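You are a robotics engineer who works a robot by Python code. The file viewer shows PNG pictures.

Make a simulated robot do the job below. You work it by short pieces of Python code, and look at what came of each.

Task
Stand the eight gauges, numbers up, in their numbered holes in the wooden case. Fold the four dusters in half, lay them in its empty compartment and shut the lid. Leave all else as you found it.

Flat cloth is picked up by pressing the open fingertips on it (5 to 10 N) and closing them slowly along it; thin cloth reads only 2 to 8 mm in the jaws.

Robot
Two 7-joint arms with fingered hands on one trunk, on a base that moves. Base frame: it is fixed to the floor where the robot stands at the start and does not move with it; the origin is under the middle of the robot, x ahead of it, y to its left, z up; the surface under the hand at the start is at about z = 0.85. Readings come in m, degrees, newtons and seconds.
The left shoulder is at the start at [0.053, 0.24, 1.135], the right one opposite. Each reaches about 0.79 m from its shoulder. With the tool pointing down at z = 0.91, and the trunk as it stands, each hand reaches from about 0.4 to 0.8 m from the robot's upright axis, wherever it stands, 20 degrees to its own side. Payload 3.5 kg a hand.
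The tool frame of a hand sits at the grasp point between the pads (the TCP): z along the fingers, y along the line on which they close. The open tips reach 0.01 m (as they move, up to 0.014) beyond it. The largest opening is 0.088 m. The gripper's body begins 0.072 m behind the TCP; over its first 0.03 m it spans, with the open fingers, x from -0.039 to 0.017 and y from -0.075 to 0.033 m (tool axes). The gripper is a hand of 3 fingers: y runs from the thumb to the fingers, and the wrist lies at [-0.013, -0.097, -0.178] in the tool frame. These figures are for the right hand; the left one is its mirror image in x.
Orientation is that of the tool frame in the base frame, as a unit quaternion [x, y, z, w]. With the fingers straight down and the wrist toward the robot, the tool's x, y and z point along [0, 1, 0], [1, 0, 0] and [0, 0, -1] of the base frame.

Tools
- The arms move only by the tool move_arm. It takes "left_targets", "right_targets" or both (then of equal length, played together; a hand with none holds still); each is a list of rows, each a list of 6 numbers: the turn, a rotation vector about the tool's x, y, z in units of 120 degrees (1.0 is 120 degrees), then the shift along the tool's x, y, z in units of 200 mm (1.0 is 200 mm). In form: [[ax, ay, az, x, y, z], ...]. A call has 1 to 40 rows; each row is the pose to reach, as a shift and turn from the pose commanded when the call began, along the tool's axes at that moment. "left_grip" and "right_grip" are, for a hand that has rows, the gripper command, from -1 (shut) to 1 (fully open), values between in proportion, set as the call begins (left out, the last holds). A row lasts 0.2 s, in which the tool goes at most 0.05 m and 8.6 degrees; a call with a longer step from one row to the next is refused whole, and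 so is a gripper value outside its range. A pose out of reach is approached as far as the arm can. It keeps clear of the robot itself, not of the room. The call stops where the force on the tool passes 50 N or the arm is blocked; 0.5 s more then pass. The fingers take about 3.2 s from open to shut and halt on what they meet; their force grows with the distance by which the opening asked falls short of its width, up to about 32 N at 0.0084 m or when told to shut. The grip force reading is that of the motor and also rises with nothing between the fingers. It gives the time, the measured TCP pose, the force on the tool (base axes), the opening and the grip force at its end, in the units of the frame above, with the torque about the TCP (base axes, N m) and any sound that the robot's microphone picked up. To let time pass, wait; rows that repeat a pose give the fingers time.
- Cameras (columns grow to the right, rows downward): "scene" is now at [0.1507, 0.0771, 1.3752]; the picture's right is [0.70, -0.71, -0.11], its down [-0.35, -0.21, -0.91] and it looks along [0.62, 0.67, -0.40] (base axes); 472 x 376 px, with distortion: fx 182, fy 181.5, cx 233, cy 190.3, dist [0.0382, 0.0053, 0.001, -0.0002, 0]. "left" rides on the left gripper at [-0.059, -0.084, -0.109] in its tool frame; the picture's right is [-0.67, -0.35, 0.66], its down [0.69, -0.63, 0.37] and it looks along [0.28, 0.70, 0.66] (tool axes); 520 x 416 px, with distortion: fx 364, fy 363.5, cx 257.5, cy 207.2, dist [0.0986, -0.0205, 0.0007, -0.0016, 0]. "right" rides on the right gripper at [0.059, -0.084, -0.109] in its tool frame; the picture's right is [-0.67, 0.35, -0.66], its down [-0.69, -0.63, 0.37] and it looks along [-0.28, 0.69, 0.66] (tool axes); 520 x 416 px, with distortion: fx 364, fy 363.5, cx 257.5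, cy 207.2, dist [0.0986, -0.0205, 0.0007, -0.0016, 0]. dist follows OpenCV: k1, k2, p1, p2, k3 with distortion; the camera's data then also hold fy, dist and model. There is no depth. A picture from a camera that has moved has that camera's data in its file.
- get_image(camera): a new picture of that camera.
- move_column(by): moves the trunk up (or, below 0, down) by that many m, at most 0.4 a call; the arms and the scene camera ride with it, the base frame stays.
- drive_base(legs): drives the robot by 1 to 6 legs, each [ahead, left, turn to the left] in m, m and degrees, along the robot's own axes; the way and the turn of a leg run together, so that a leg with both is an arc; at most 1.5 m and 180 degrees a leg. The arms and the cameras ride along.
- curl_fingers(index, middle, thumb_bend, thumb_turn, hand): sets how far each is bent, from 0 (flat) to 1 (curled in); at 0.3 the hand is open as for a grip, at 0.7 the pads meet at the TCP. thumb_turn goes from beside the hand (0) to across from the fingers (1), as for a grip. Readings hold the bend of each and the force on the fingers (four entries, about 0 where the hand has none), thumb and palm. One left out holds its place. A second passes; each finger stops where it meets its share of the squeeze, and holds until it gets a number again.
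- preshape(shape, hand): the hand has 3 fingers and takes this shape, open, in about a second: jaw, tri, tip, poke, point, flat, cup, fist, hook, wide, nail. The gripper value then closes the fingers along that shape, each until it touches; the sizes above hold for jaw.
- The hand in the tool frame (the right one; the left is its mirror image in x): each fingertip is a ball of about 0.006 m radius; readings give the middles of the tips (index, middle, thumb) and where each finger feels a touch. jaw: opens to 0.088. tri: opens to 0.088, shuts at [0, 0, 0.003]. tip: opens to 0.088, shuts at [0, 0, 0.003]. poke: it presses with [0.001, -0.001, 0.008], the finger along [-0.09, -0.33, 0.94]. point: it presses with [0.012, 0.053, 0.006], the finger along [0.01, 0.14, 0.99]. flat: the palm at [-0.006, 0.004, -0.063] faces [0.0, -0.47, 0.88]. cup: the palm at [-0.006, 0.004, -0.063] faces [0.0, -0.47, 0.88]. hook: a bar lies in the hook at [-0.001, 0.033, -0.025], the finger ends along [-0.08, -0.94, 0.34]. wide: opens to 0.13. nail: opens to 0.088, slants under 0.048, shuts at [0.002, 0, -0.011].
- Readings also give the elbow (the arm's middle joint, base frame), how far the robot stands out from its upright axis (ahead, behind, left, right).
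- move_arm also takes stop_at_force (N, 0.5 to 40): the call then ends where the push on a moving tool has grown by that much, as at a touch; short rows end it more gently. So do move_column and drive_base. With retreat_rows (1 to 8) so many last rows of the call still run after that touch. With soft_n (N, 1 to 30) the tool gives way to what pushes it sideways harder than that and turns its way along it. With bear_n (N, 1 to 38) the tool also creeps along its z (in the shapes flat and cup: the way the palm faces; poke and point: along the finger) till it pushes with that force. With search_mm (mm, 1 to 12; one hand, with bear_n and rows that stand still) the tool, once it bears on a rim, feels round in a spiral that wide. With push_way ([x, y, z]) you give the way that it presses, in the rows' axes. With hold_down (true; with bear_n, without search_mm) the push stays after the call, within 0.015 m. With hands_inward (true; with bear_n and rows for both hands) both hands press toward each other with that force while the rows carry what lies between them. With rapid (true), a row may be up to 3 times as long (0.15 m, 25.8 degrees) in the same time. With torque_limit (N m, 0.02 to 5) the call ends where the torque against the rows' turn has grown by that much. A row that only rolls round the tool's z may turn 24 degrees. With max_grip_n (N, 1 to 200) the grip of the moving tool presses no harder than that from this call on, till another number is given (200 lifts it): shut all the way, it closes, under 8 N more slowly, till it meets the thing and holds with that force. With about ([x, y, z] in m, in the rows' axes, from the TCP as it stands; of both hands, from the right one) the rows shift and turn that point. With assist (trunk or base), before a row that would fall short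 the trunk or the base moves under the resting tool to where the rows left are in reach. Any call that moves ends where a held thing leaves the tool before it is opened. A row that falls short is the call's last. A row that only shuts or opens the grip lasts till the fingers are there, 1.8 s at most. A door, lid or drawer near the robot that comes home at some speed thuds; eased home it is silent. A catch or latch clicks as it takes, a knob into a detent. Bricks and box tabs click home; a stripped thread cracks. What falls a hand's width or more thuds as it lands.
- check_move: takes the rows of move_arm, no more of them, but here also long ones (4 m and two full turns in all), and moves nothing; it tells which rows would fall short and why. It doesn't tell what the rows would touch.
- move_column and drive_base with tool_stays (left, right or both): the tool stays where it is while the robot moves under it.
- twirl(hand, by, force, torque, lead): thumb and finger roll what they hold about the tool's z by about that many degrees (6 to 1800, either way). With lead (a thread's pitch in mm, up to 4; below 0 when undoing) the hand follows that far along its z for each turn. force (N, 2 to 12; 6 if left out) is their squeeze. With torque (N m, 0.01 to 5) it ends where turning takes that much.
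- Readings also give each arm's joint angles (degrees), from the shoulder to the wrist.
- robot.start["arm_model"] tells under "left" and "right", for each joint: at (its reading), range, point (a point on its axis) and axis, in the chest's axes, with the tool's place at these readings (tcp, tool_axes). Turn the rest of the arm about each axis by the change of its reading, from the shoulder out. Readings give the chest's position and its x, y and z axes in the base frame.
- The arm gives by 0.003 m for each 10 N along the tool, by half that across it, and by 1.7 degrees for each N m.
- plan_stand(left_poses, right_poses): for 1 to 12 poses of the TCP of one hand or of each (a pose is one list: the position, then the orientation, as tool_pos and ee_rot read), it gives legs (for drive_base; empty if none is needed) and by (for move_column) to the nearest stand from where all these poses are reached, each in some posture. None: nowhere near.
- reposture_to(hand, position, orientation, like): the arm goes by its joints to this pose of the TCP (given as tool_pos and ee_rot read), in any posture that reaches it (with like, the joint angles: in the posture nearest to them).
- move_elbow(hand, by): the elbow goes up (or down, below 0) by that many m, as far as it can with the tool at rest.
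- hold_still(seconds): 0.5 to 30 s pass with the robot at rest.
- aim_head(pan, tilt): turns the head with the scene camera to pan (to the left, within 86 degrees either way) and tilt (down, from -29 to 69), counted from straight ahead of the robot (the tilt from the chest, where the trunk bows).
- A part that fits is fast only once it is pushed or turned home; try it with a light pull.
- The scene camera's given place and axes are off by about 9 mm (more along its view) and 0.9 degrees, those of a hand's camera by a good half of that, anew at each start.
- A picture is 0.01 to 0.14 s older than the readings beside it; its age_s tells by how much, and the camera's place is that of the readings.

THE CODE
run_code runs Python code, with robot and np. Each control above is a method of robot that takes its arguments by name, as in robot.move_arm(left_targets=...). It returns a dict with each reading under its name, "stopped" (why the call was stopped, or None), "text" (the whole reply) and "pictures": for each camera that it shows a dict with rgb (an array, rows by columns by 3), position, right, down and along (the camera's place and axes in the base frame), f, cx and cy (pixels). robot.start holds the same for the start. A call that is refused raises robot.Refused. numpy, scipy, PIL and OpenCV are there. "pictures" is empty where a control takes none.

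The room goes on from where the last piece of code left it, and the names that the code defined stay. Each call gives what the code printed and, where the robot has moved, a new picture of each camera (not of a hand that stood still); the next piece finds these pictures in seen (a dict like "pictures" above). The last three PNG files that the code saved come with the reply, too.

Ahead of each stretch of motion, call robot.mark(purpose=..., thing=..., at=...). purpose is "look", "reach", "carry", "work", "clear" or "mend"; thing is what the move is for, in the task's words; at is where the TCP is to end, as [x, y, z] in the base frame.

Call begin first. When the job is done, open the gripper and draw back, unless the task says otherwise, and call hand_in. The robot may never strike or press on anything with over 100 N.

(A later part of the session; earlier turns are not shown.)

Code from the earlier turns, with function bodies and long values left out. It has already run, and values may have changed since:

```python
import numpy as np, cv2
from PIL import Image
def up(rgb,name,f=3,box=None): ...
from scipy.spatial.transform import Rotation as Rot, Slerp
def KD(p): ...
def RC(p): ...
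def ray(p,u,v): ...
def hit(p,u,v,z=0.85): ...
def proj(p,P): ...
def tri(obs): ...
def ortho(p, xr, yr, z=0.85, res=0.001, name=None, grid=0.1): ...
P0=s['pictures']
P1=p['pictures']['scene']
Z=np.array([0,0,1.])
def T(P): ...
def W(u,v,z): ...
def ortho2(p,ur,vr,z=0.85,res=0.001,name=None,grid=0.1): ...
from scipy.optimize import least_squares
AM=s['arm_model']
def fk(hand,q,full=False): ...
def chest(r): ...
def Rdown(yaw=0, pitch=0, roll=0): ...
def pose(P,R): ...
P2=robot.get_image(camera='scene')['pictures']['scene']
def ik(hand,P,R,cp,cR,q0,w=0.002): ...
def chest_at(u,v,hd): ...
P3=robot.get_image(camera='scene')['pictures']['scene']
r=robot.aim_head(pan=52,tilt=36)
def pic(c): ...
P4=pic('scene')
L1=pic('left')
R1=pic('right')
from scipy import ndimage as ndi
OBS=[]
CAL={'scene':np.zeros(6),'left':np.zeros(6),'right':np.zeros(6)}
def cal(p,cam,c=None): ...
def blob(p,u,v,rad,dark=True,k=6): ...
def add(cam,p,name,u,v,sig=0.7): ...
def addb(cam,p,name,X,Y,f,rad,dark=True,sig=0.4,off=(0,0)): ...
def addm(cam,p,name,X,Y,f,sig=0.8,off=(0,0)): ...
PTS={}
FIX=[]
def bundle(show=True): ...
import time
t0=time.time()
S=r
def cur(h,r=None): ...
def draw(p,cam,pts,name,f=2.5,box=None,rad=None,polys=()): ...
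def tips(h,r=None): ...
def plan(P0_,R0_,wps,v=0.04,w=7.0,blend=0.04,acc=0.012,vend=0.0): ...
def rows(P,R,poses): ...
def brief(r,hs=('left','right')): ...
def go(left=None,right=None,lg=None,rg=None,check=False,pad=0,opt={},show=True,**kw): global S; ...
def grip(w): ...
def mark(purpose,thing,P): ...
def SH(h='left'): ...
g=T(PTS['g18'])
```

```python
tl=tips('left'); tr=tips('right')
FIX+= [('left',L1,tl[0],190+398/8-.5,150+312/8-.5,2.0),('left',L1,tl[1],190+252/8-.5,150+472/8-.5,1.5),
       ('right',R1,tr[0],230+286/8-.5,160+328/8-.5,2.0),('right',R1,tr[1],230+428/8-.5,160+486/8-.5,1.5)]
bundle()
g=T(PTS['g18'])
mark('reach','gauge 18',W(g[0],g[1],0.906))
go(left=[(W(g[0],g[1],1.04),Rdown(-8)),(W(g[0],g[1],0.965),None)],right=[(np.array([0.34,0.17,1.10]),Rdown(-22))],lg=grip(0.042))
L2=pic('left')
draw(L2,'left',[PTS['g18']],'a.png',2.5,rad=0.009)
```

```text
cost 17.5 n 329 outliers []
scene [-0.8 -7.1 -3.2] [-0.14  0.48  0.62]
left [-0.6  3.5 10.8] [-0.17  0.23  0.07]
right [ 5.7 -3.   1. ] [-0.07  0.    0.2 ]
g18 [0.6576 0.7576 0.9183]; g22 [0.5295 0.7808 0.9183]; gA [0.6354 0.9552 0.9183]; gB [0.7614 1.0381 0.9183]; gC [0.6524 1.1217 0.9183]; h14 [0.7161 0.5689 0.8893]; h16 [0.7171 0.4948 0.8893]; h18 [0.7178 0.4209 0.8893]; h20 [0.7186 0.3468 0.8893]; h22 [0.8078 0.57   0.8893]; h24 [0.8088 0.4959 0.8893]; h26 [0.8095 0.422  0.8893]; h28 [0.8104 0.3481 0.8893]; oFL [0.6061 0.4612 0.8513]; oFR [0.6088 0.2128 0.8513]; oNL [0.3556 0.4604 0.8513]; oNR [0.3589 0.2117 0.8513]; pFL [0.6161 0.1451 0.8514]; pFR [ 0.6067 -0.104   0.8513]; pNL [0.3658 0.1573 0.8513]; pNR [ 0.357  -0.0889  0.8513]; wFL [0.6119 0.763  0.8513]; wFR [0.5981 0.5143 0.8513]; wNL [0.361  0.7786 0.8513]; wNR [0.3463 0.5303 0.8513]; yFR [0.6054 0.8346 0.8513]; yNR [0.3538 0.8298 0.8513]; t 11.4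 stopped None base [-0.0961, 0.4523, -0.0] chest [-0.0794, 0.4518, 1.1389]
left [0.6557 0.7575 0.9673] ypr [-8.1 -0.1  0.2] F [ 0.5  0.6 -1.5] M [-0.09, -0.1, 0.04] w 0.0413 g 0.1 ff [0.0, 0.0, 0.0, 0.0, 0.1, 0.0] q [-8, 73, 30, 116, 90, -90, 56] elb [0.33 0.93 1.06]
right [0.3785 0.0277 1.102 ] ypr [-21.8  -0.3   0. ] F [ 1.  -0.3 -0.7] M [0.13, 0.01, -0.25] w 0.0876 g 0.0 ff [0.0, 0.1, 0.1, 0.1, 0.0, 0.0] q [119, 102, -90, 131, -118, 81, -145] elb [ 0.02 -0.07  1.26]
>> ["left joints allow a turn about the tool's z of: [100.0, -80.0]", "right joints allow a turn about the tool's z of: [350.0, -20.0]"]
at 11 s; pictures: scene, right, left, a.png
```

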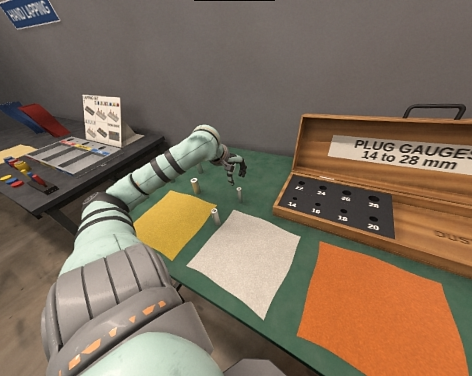

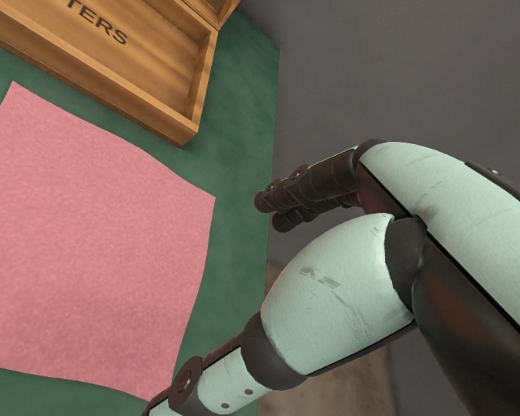

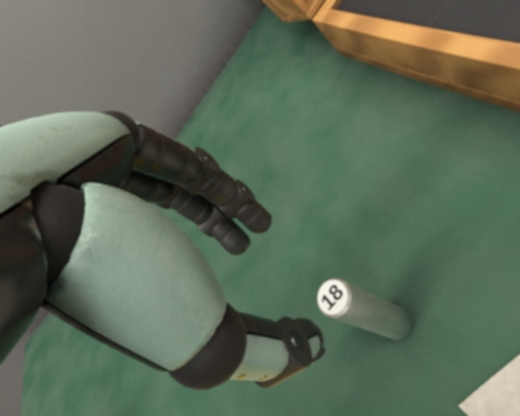

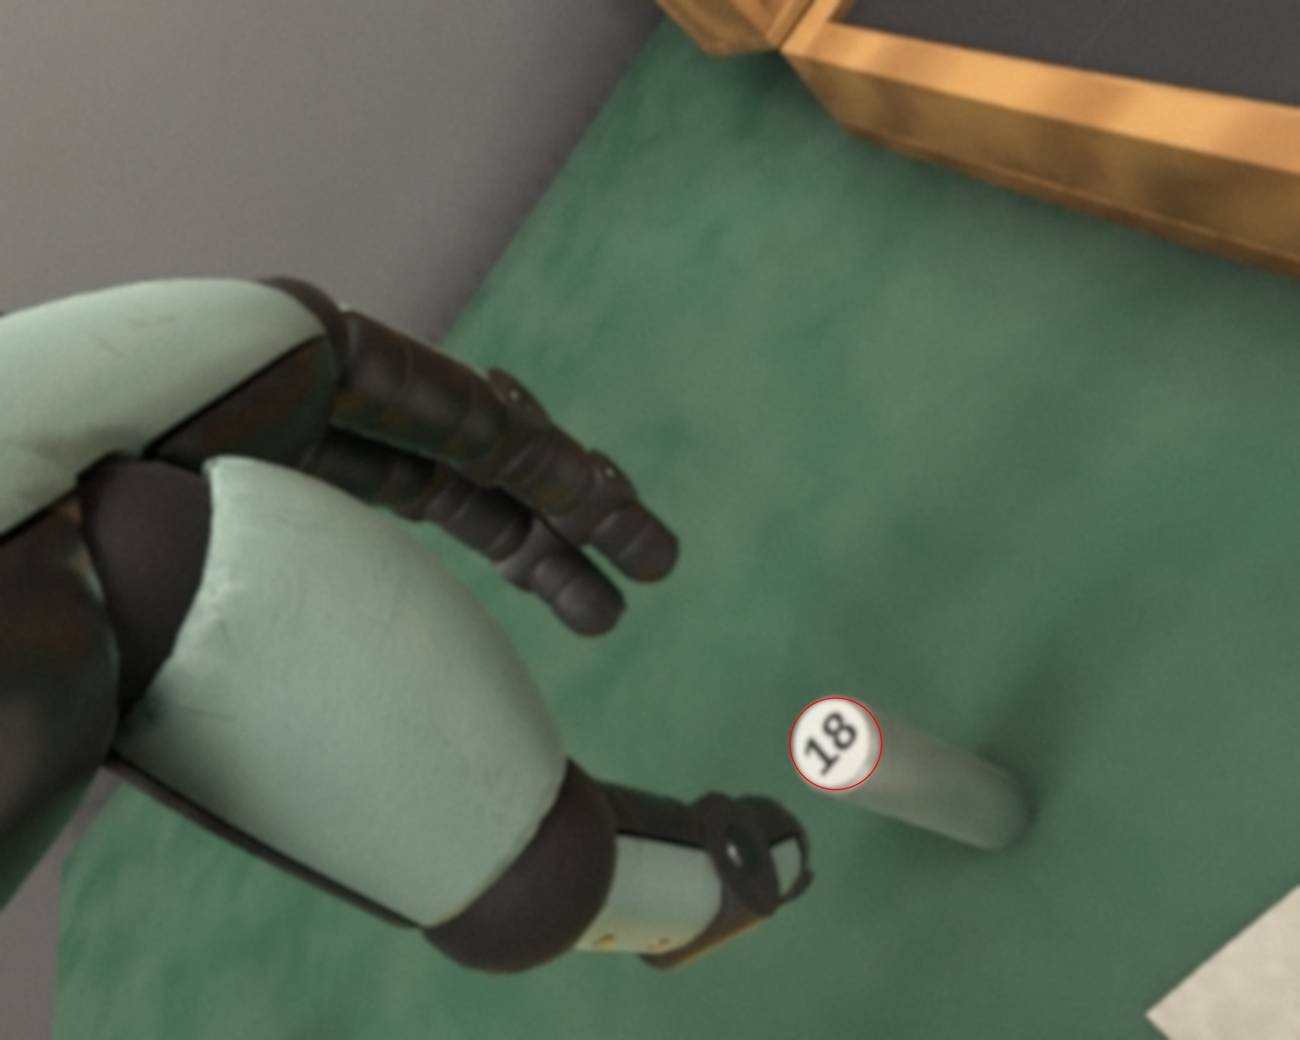

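```python
addb('left',L2,'g18',834,744,2.5,28,False); addm('left',L2,'wFL',1145,1015,2.5)
R2=pic('right'); addm('right',R2,'pFR',215.5,198.5,1); addm('right',R2,'pFL',12.5,81.5,1)
bundle(False); print(T(PTS['g18']),CAL['left'],S['left_fingertips'])
P,R=cur('left'); Rg=Rdown(-8)
G=PTS['g18'].copy(); G[2]=0.907; G-=Rg@np.array([0.002,0,0])
go(left=[(G,Rg)],opt=dict(v=0.02,acc=0.008),pad=1)
L3=pic('left'); print(S['left_fingertips'])
draw(L3,'left',[PTS['g18']],'a.png',2.5,rad=0.009)
```

```text
[0.65749203 0.75775907 0.91857274] [-0.00044775  0.0033997   0.01058167 -0.0028065   0.00488615  0.00145267] [[-0.0047, 0.0276, 0.0028], [0.0092, 0.0271, 0.0035], [0.0006, -0.0279, 0.0023]]
t 12.7 stopped None base [-0.0961, 0.4523, -0.0] chest [-0.0797, 0.4519, 1.1399]
left [0.6567 0.7558 0.9067] ypr [-8.2  0.2 -0.3] F [-0.  -0.3  1.5] M [0.05, 0.26, 0.41] w 0.0413 g 0.0 ff [0.0, 0.0, 0.0, 0.0, 0.0, 0.0] q [-6, 66, 23, 115, 80, -85, 52] elb [0.32 0.92 1.02]
>> ["left joints allow a turn about the tool's z of: [120.0, -70.0]"]
[[-0.0047, 0.0276, 0.0028], [0.0092, 0.0271, 0.0035], [0.0006, -0.0279, 0.0023]]
at 13 s; pictures: scene, left, a.png
```

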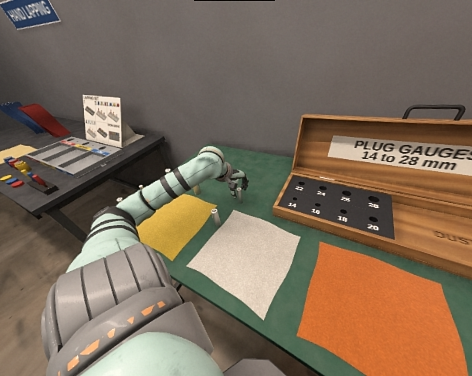

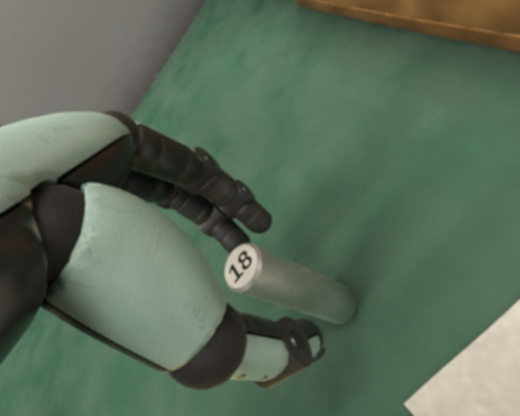

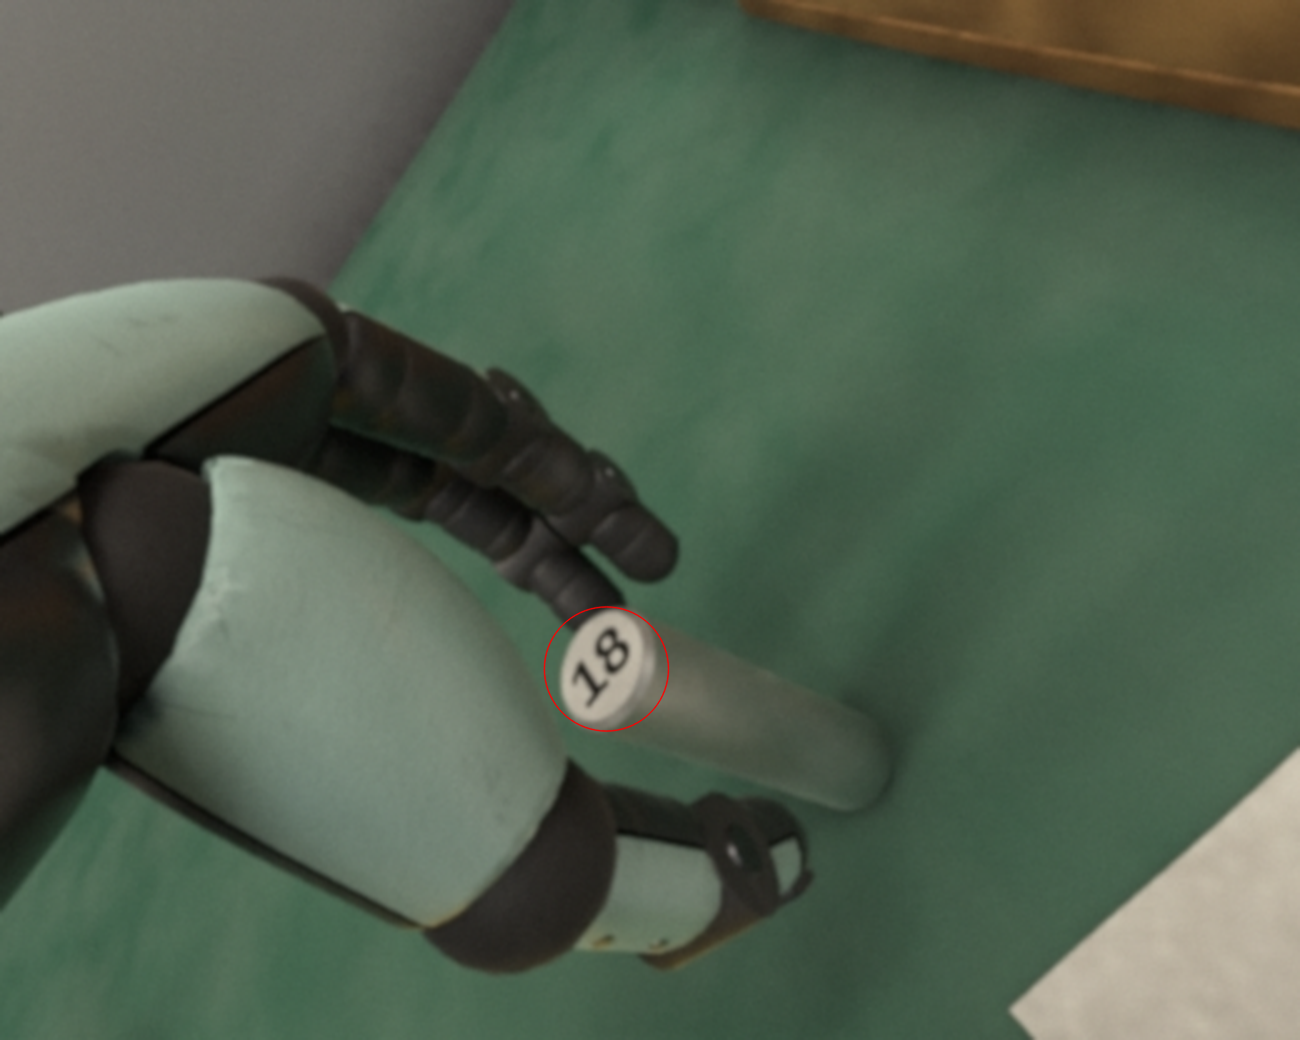

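```python
addb('left',L3,'g18',603,668,2.5,34,False); addm('left',L3,'wFL',1008,1010,2.5)
Z6=[0.]*6
S=robot.move_arm(left_targets=[Z6],left_grip=-1,max_grip_n=14); brief(S,['left']); print(S['left_fingertips'])
L4=pic('left'); draw(L4,'left',[PTS['g18']],'a.png',2.5,rad=0.009)
print(S['text'])
```

```text
t 15.0 stopped None base [-0.0961, 0.4523, -0.0] chest [-0.0796, 0.4517, 1.1399]
left [0.6569 0.7555 0.9072] ypr [-8.2  0.2 -0.3] F [-0.2 -0.4  1.2] M [0.05, 0.18, 0.32] w 0.0096 g 10.8 ff [5.8, 3.6, 0.0, 0.0, 7.7, 0.0] q [-6, 66, 23, 115, 80, -85, 52] elb [0.32 0.92 1.02]
>> ["left joints allow a turn about the tool's z of: [120.0, -70.0]"]
[[-0.0048, 0.0054, 0.0039], [0.0103, 0.0106, 0.0035], [-0.0002, -0.0145, 0.0015]]
clock: 15.0
left_tool_pos: [0.3211, 0.9483, 0.9072]
left_ee_rot: [0.615, 0.789, -0.003, 0.0]
left_wrist_force: [0.0, -0.4, 1.2]
left_mean force: [-0.14, -0.01, 1.24]
left_wrist_torque: [0.05, 0.18, 0.32]
left_width: 0.0096
left_grip_force: 10.8
left_shape: jaw
left_bend: [0.69, 0.66, 0.63, 1.0]
left_finger forces: [5.8, 3.6, 0.0, 0.0, 7.7, 0.0]
left_fingertips: [[-0.0048, 0.0054, 0.0039], [0.0103, 0.0106, 0.0035], [-0.0002, -0.0145, 0.0015]]
left_touch: [[-0.0029, 0.0045, 0.0043], [0.008, 0.0064, 0.0032], [0.0019, -0.0092, 0.0022]]
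left_joint angles: [-6.3, 66.1, 22.6, 114.6, 79.9, -85.4, 52.2]
left_elbow: [-0.055, 0.972, 1.022]
right_tool_pos: [0.3393, 0.1689, 1.1018]
right_ee_rot: [0.703, 0.711, 0.001, 0.002]
right_wrist_force: [0.2, 1.2, 0.8]
right_mean force: [0.8, 0.85, 0.17]
right_wrist_torque: [0.0, 0.19, -0.29]
right_width: 0.0876
right_grip_force: 0.2
right_shape: jaw
right_bend: [0.3, 0.3, 0.3, 0.97]
right_finger forces: [0.0, 0.0, 0.1, 0.1, 0.0, 0.0]
right_fingertips: [[0.0052, 0.0491, 0.0022], [-0.0083, 0.0501, 0.0028], [0.0001, -0.0504, 0.0013]]
right_joint angles: [119.2, 101.7, -90.4, 131.5, -118.3, 81.1, -145.2]
right_elbow: [0.045, -0.056, 1.266]
left joints allow a turn about the tool's z of: [120.0, -70.0]
trunk travel left (down, up): [-0.216, 0.238]
robot x, y, heading: [-0.0961, 0.4523, -0.0]
stands out: [0.5, 0.24, 0.59, 0.58]
chest position: [-0.0796, 0.4517, 1.1399]
chest axes: [[0.9885, -0.0018, -0.151], [0.0017, 1.0, -0.0004], [0.151, 0.0001, 0.9885]]
head pan, tilt: [51.9, 35.9]
at 15 s; pictures: scene, left, a.png
```

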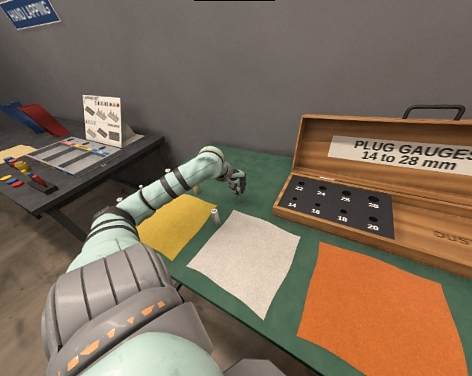

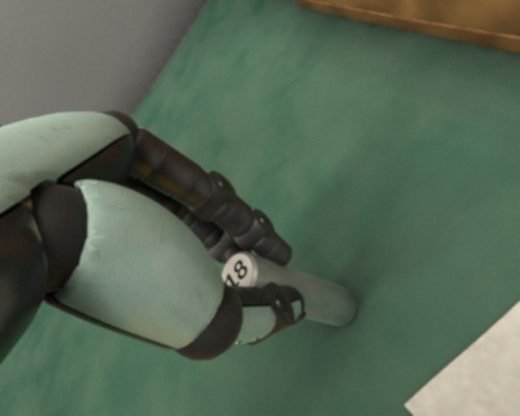

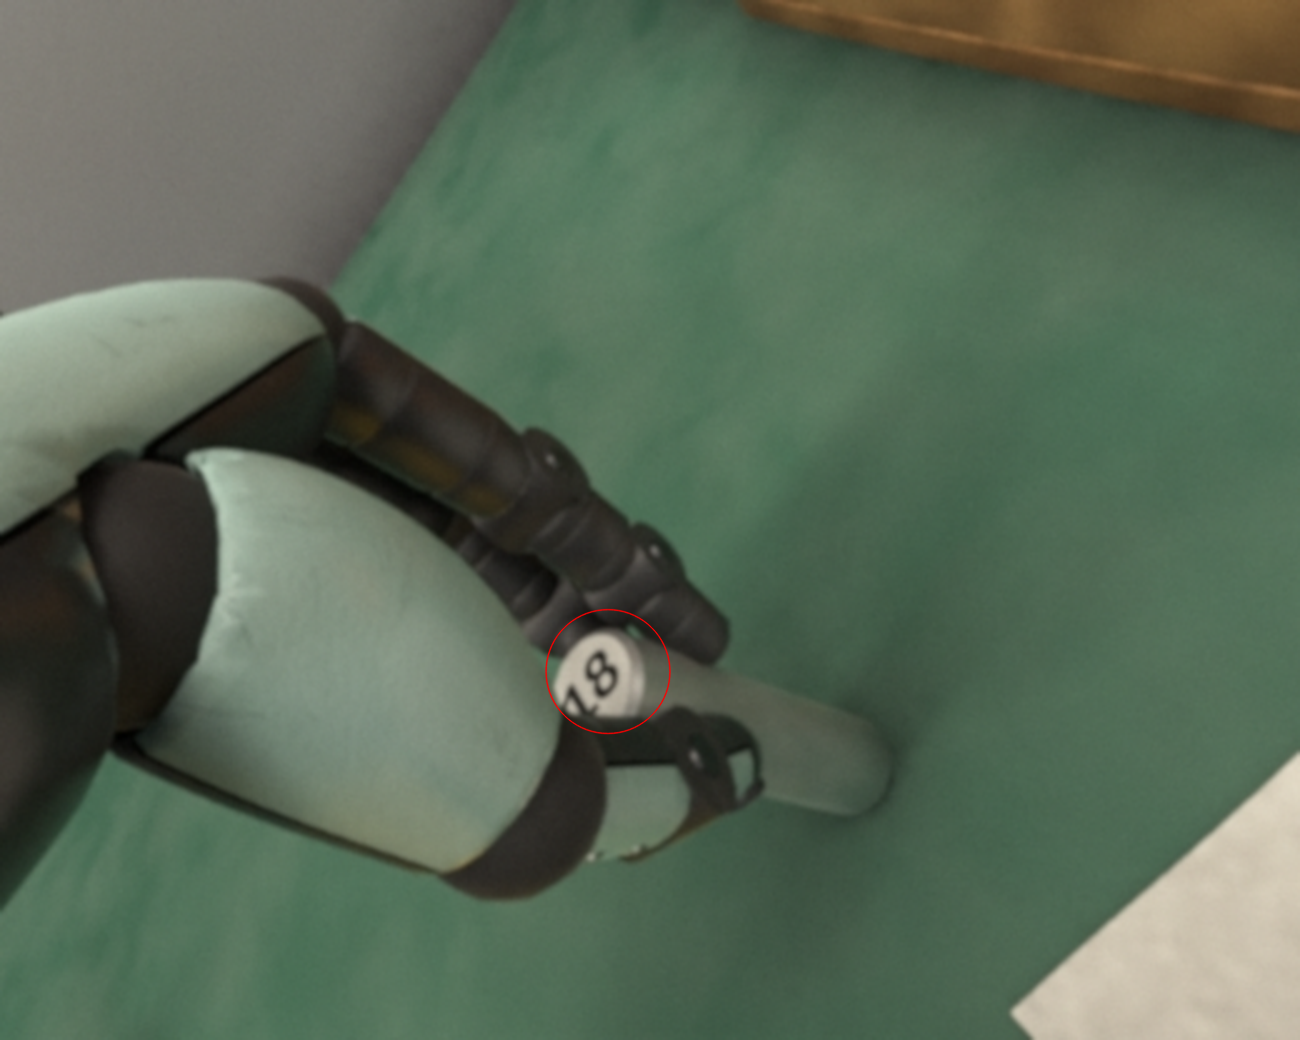

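```python
P,R=cur('left'); h=T(PTS['h18']); Rh=Rdown(-35)
off=Rh@np.array([0.0037,-0.001,0])
mark('carry','gauge 18',W(h[0],h[1],0.917)-off)
go(left=[(P+Z*0.085,None,0.03),(W(h[0],h[1],0.992)-off,Rh),(W(h[0],h[1],0.968)-off,None,0.02)],pad=1)
print(S['left_fingertips'],S.get('left_touch'))
L5=pic('left'); draw(L5,'left',[PTS['h%d'%n] for n in range(14,30,2)],'a.png',2.5)
```

```text
t 17.2 stopped stopped in row 9 (left hand): the held thing left the tool; the commanded pose is now the measured one base [-0.0961, 0.4523, -0.0] chest [-0.0794, 0.4517, 1.1399]
left [0.689  0.5789 0.9918] ypr [-21.9   0.3  -0. ] F [0.1 0.4 0.2] M [0.06, 0.05, 0.1] w 0.0 g 6.7 ff [0.1, 0.1, 0.0, 0.1, 0.1, 0.0] q [39, 74, -14, 114, 90, -96, 68] elb [0.45 0.85 1.08]
>> ["left joints allow a turn about the tool's z of: [110.0, -70.0]", 'stopped in row 9 (left hand): the held thing left the tool; the commanded pose is now the measured one']
[[-0.0051, 0.003, 0.0039], [0.0089, 0.0028, 0.0035], [0.0014, -0.0048, 0.0017]] None
at 17 s; pictures: scene, left, a.png
```

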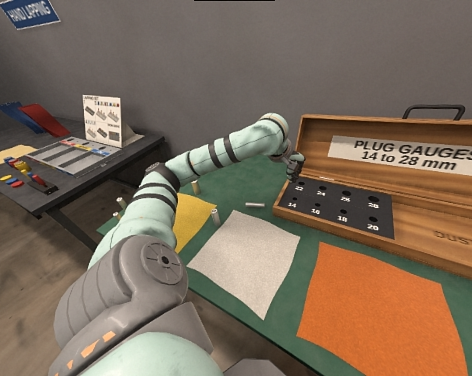

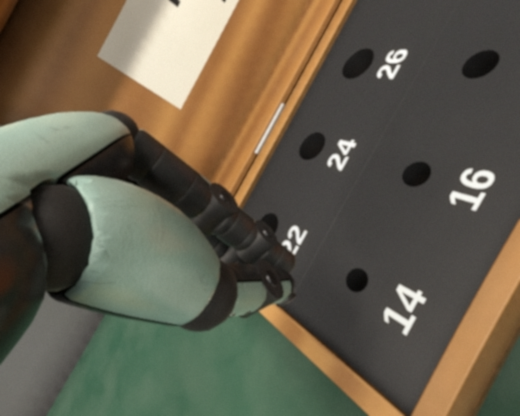

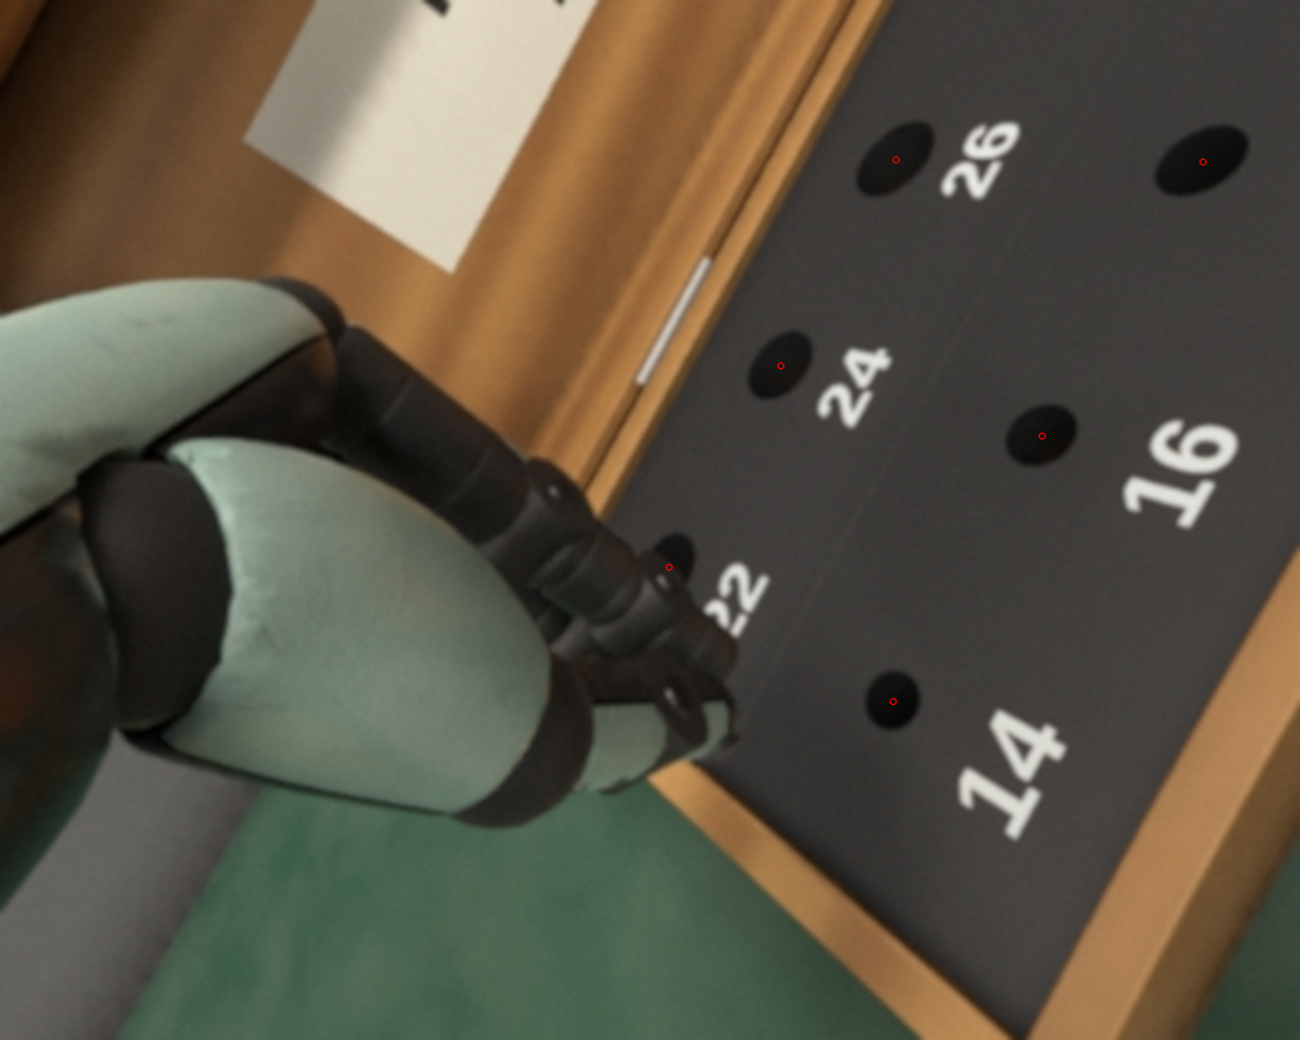

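```python
P5=pic('scene'); up(P5['rgb'],'a.png',7,(90,150,290,270))
for n,X,Y in[(26,895,159),(24,780,365),(18,1202,160),(16,1041,435),(14,892,700)]: addb('left',L5,'h%d'%n,X,Y,2.5,28)
bundle()
ortho2(cal(P5,'scene'),(0.5,0.85),(0.5,0.9),z=0.859,res=0.0004,name='b.png',grid=0.05)
up(L4['rgb'],'c.png',8,(200,210,370,340))
```

```text
cost 18.9 n 375 outliers []
scene [-0.8 -7.3 -3.5] [-0.15  0.48  0.63]
left [-0.4  3.5 10.5] [-0.18  0.3   0.08]
right [ 5.6 -2.8  0.9] [-0.14 -0.03  0.28]
g18 [0.6575 0.7577 0.9187]; g22 [0.5294 0.7808 0.9187]; gA [0.6353 0.9553 0.9187]; gB [0.7613 1.0383 0.9187]; gC [0.6522 1.1219 0.9187]; h14 [0.7162 0.569  0.8895]; h16 [0.7171 0.495  0.8895]; h18 [0.7179 0.421  0.8895]; h20 [0.7188 0.3469 0.8895]; h22 [0.8079 0.5702 0.8895]; h24 [0.8088 0.4961 0.8895]; h26 [0.8096 0.4222 0.8895]; h28 [0.8105 0.3482 0.8895]; oFL [0.606  0.4613 0.8516]; oFR [0.609  0.2128 0.8516]; oNL [0.3555 0.4604 0.8516]; oNR [0.3588 0.2117 0.8516]; pFL [0.6165 0.1453 0.8517]; pFR [ 0.6059 -0.104   0.8516]; pNL [0.3657 0.1573 0.8516]; pNR [ 0.357  -0.0888  0.8516]; wFL [0.612  0.7633 0.8516]; wFR [0.5981 0.5144 0.8516]; wNL [0.3609 0.7787 0.8516]; wNR [0.3463 0.5304 0.8516]; yFR [0.6053 0.8347 0.8516]; yNR [0.3537 0.8299 0.8516];
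at 17 s; pictures: a.png, b.png, c.png
```

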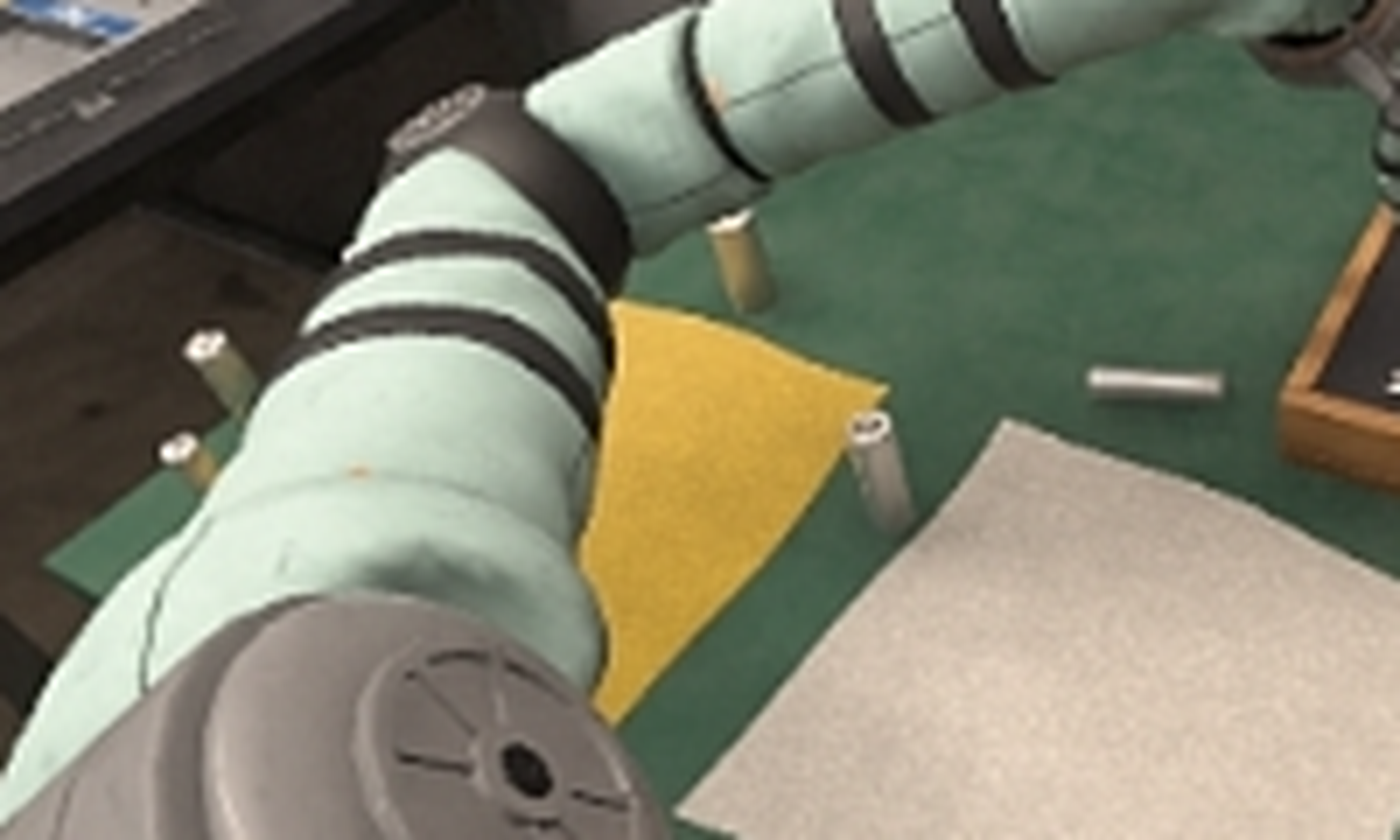

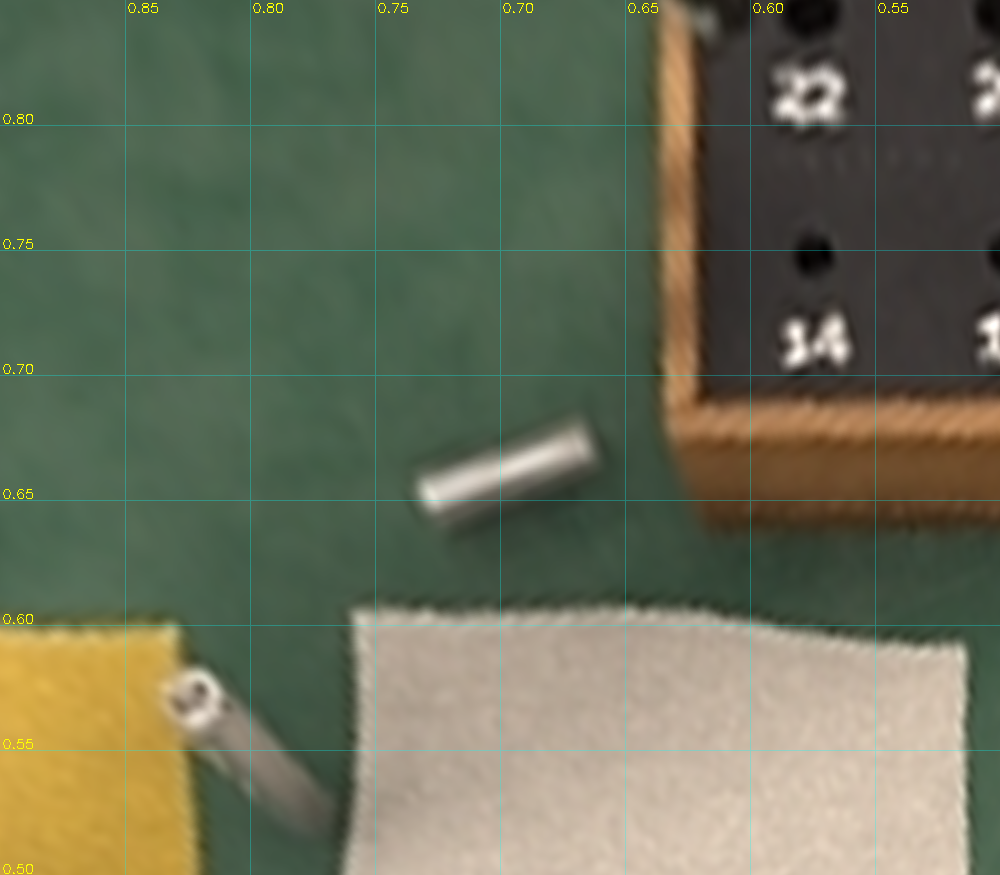

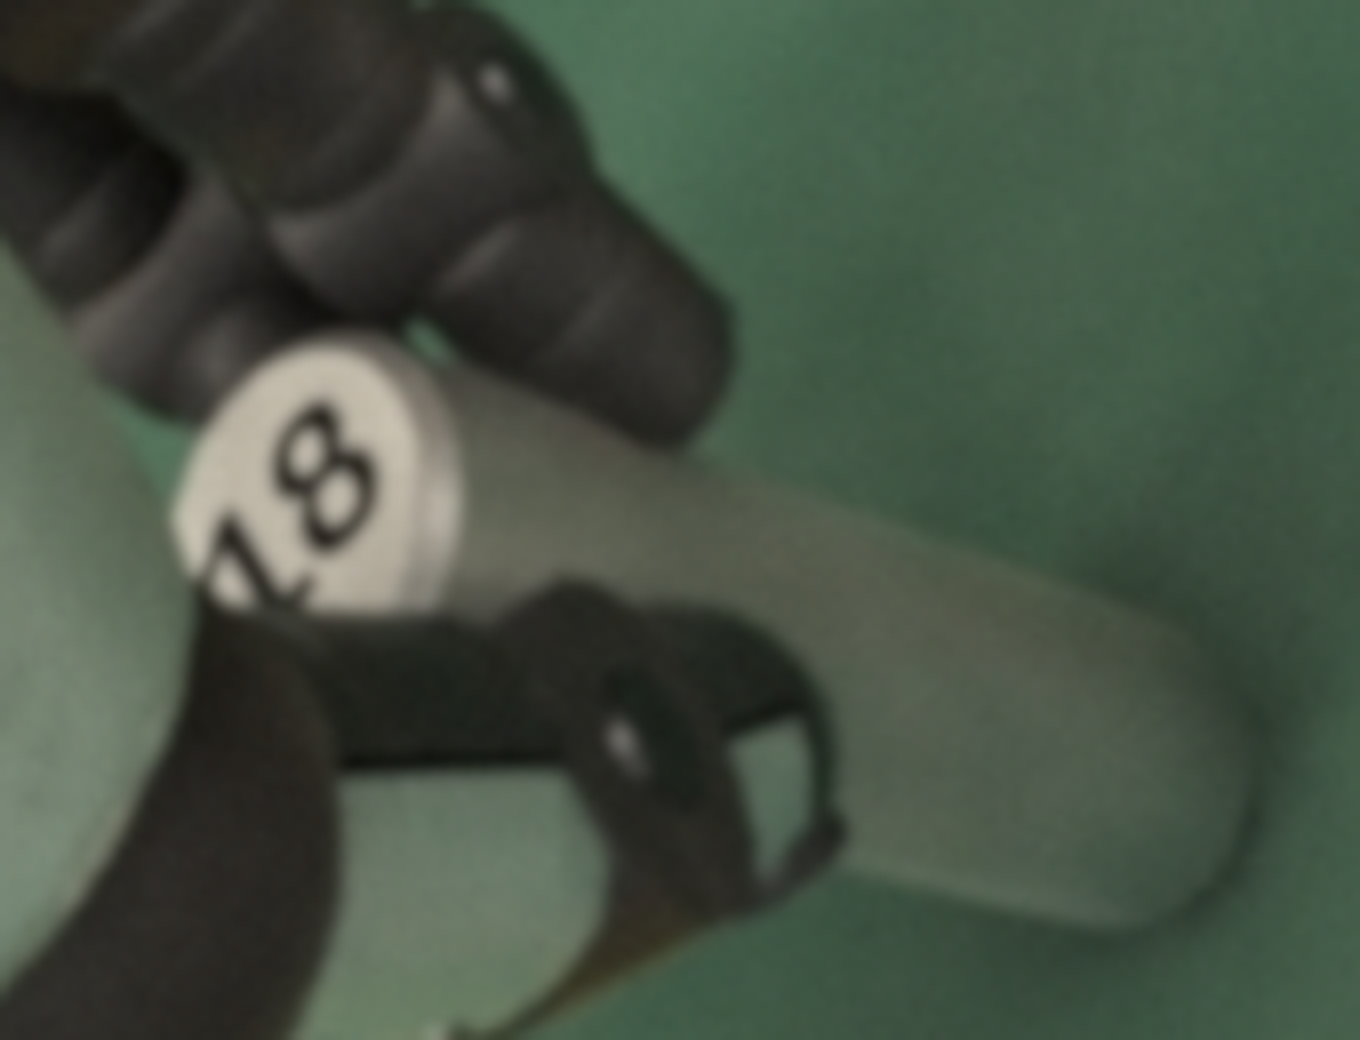

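```python
brief(S)
for n,X,Y in[('gE',205,346),('gF',179,449),('g22',869,427)]: addm('scene',P5,n,X,Y,7,0.4,(90,150))
for n in('gD','gE','gF'):
    o=[o for o in OBS if o[2]==n][0]; print(n,T(hit(cal(o[1],'scene'),o[3],o[4],0.9187)))
mark('mend','gauge 18',W(0.665,0.685,0.861))
go(left=[(W(0.664,0.69,0.975),Rdown(10)),(W(0.664,0.69,0.93),Rdown(19))],lg=grip(0.04),pad=1)
L6=pic('left'); up(L6['rgb'],'a.png',2.5)
ortho2(cal(L6,'left'),(0.6,0.72),(0.62,0.78),z=0.8595,res=0.0002,name='b.png',grid=0.02);
```

```text
t 17.2 stopped stopped in row 9 (left hand): the held thing left the tool; the commanded pose is now the measured one base [-0.0961, 0.4523, -0.0] chest [-0.0794, 0.4517, 1.1399]
left [0.689  0.5789 0.9918] ypr [-21.9   0.3  -0. ] F [0.1 0.4 0.2] M [0.06, 0.05, 0.1] w 0.0 g 6.7 ff [0.1, 0.1, 0.0, 0.1, 0.1, 0.0] q [39, 74, -14, 114, 90, -96, 68] elb [0.45 0.85 1.08]
right [0.3773 0.0278 1.1022] ypr [-21.7  -0.4   0.1] F [ 0.8 -0.7  0.4] M [0.18, 0.08, -0.06] w 0.0876 g 0.2 ff [0.1, 0.1, 0.0, 0.0, 0.0, 0.1] q [119, 102, -90, 132, -118, 81, -145] elb [ 0.02 -0.07  1.27]
>> ["left joints allow a turn about the tool's z of: [110.0, -70.0]", 'stopped in row 9 (left hand): the held thing left the tool; the commanded pose is now the measured one']
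gD [0.52052325 1.1456812  0.9187    ]
gE [0.43071339 1.15632655 0.9187    ]
gF [0.37636536 1.09605748 0.9187    ]
t 19.4 stopped None base [-0.0961, 0.4523, -0.0] chest [-0.0795, 0.4517, 1.1407]
left [0.6641 0.6901 0.9296] ypr [19.   0.1  0.1] F [ 0.  -0.2  0.7] M [-0.2, 0.12, 0.38] w 0.0403 g 0.1 ff [0.0, 0.0, 0.0, 0.1, 0.0, 0.0] q [18, 86, -12, 121, 80, -100, 112] elb [0.4  0.9  1.11]
>> ["left joints allow a turn about the tool's z of: [150.0, -40.0]"]
at 19 s; pictures: scene, left, a.png, b.png
```

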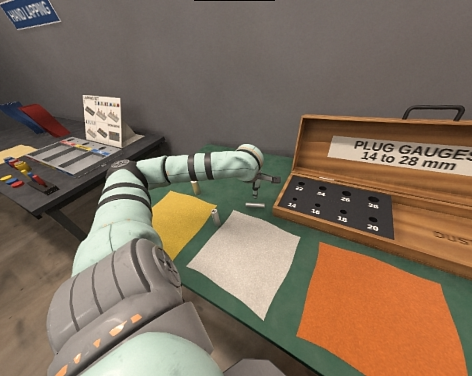

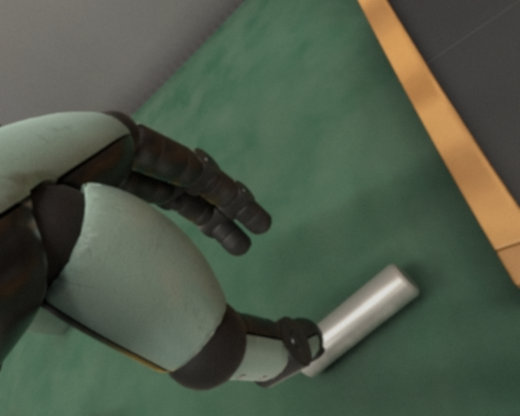

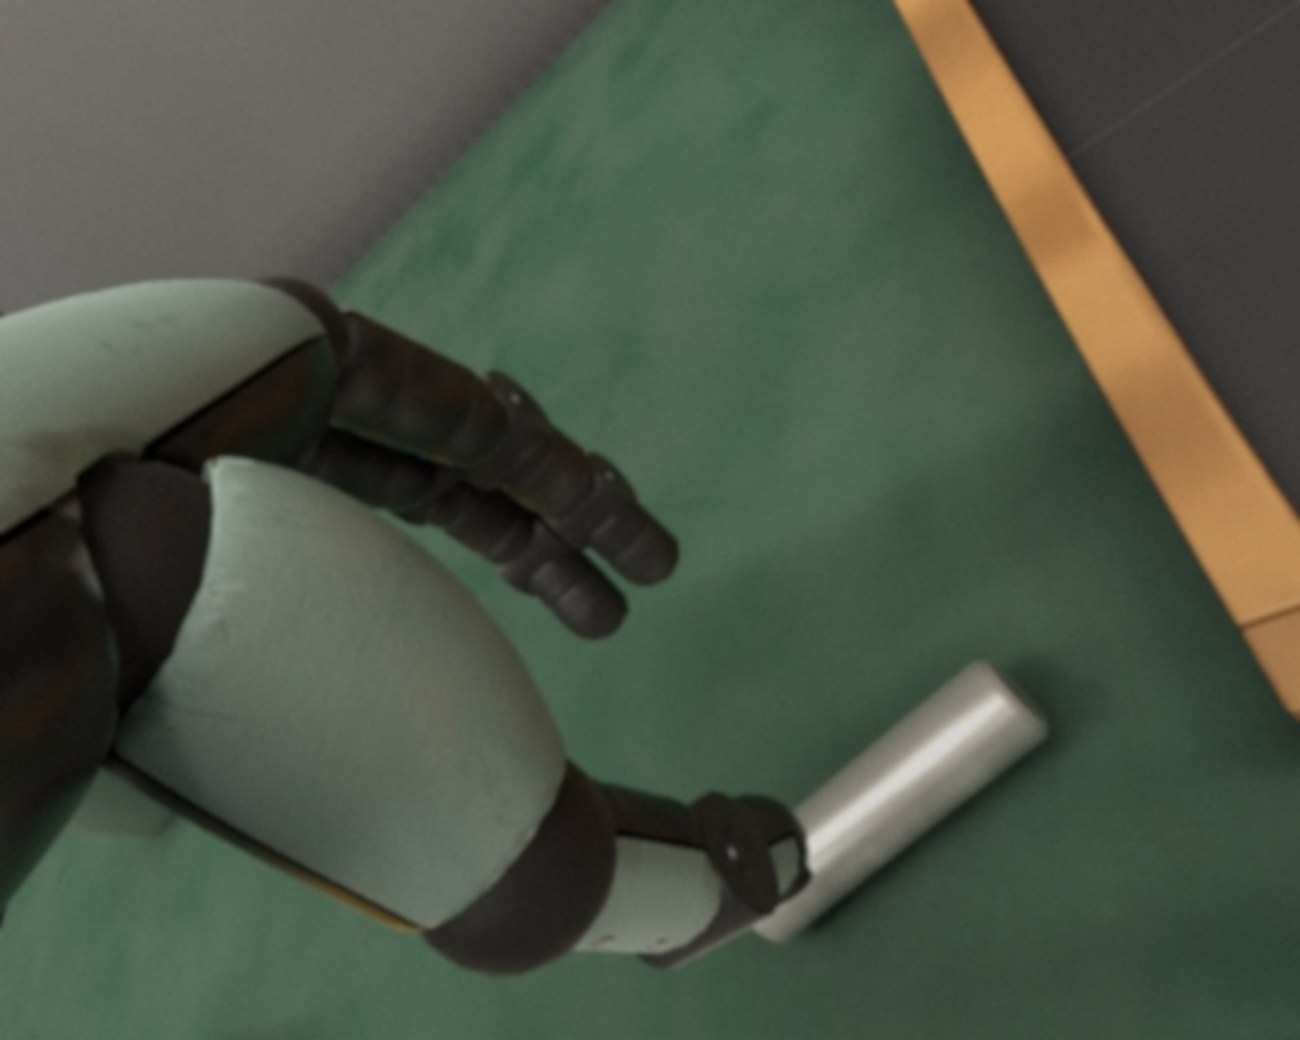

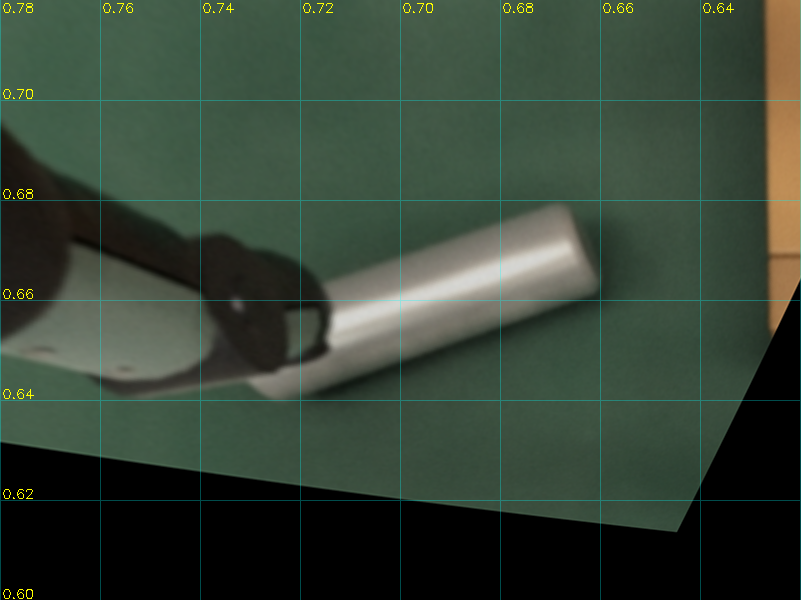

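```python
up(L6['rgb'],'a.png',10,(350,245,440,325)); up(L6['rgb'],'b.png',10,(270,320,360,400))
ims=[np.asarray(pic('scene')['rgb']).astype(float) for i in range(6)]
up(np.mean(ims,0),'c.png',24,(238,192,274,218))
```

```text
at 19 s; pictures: a.png, b.png, c.png
```

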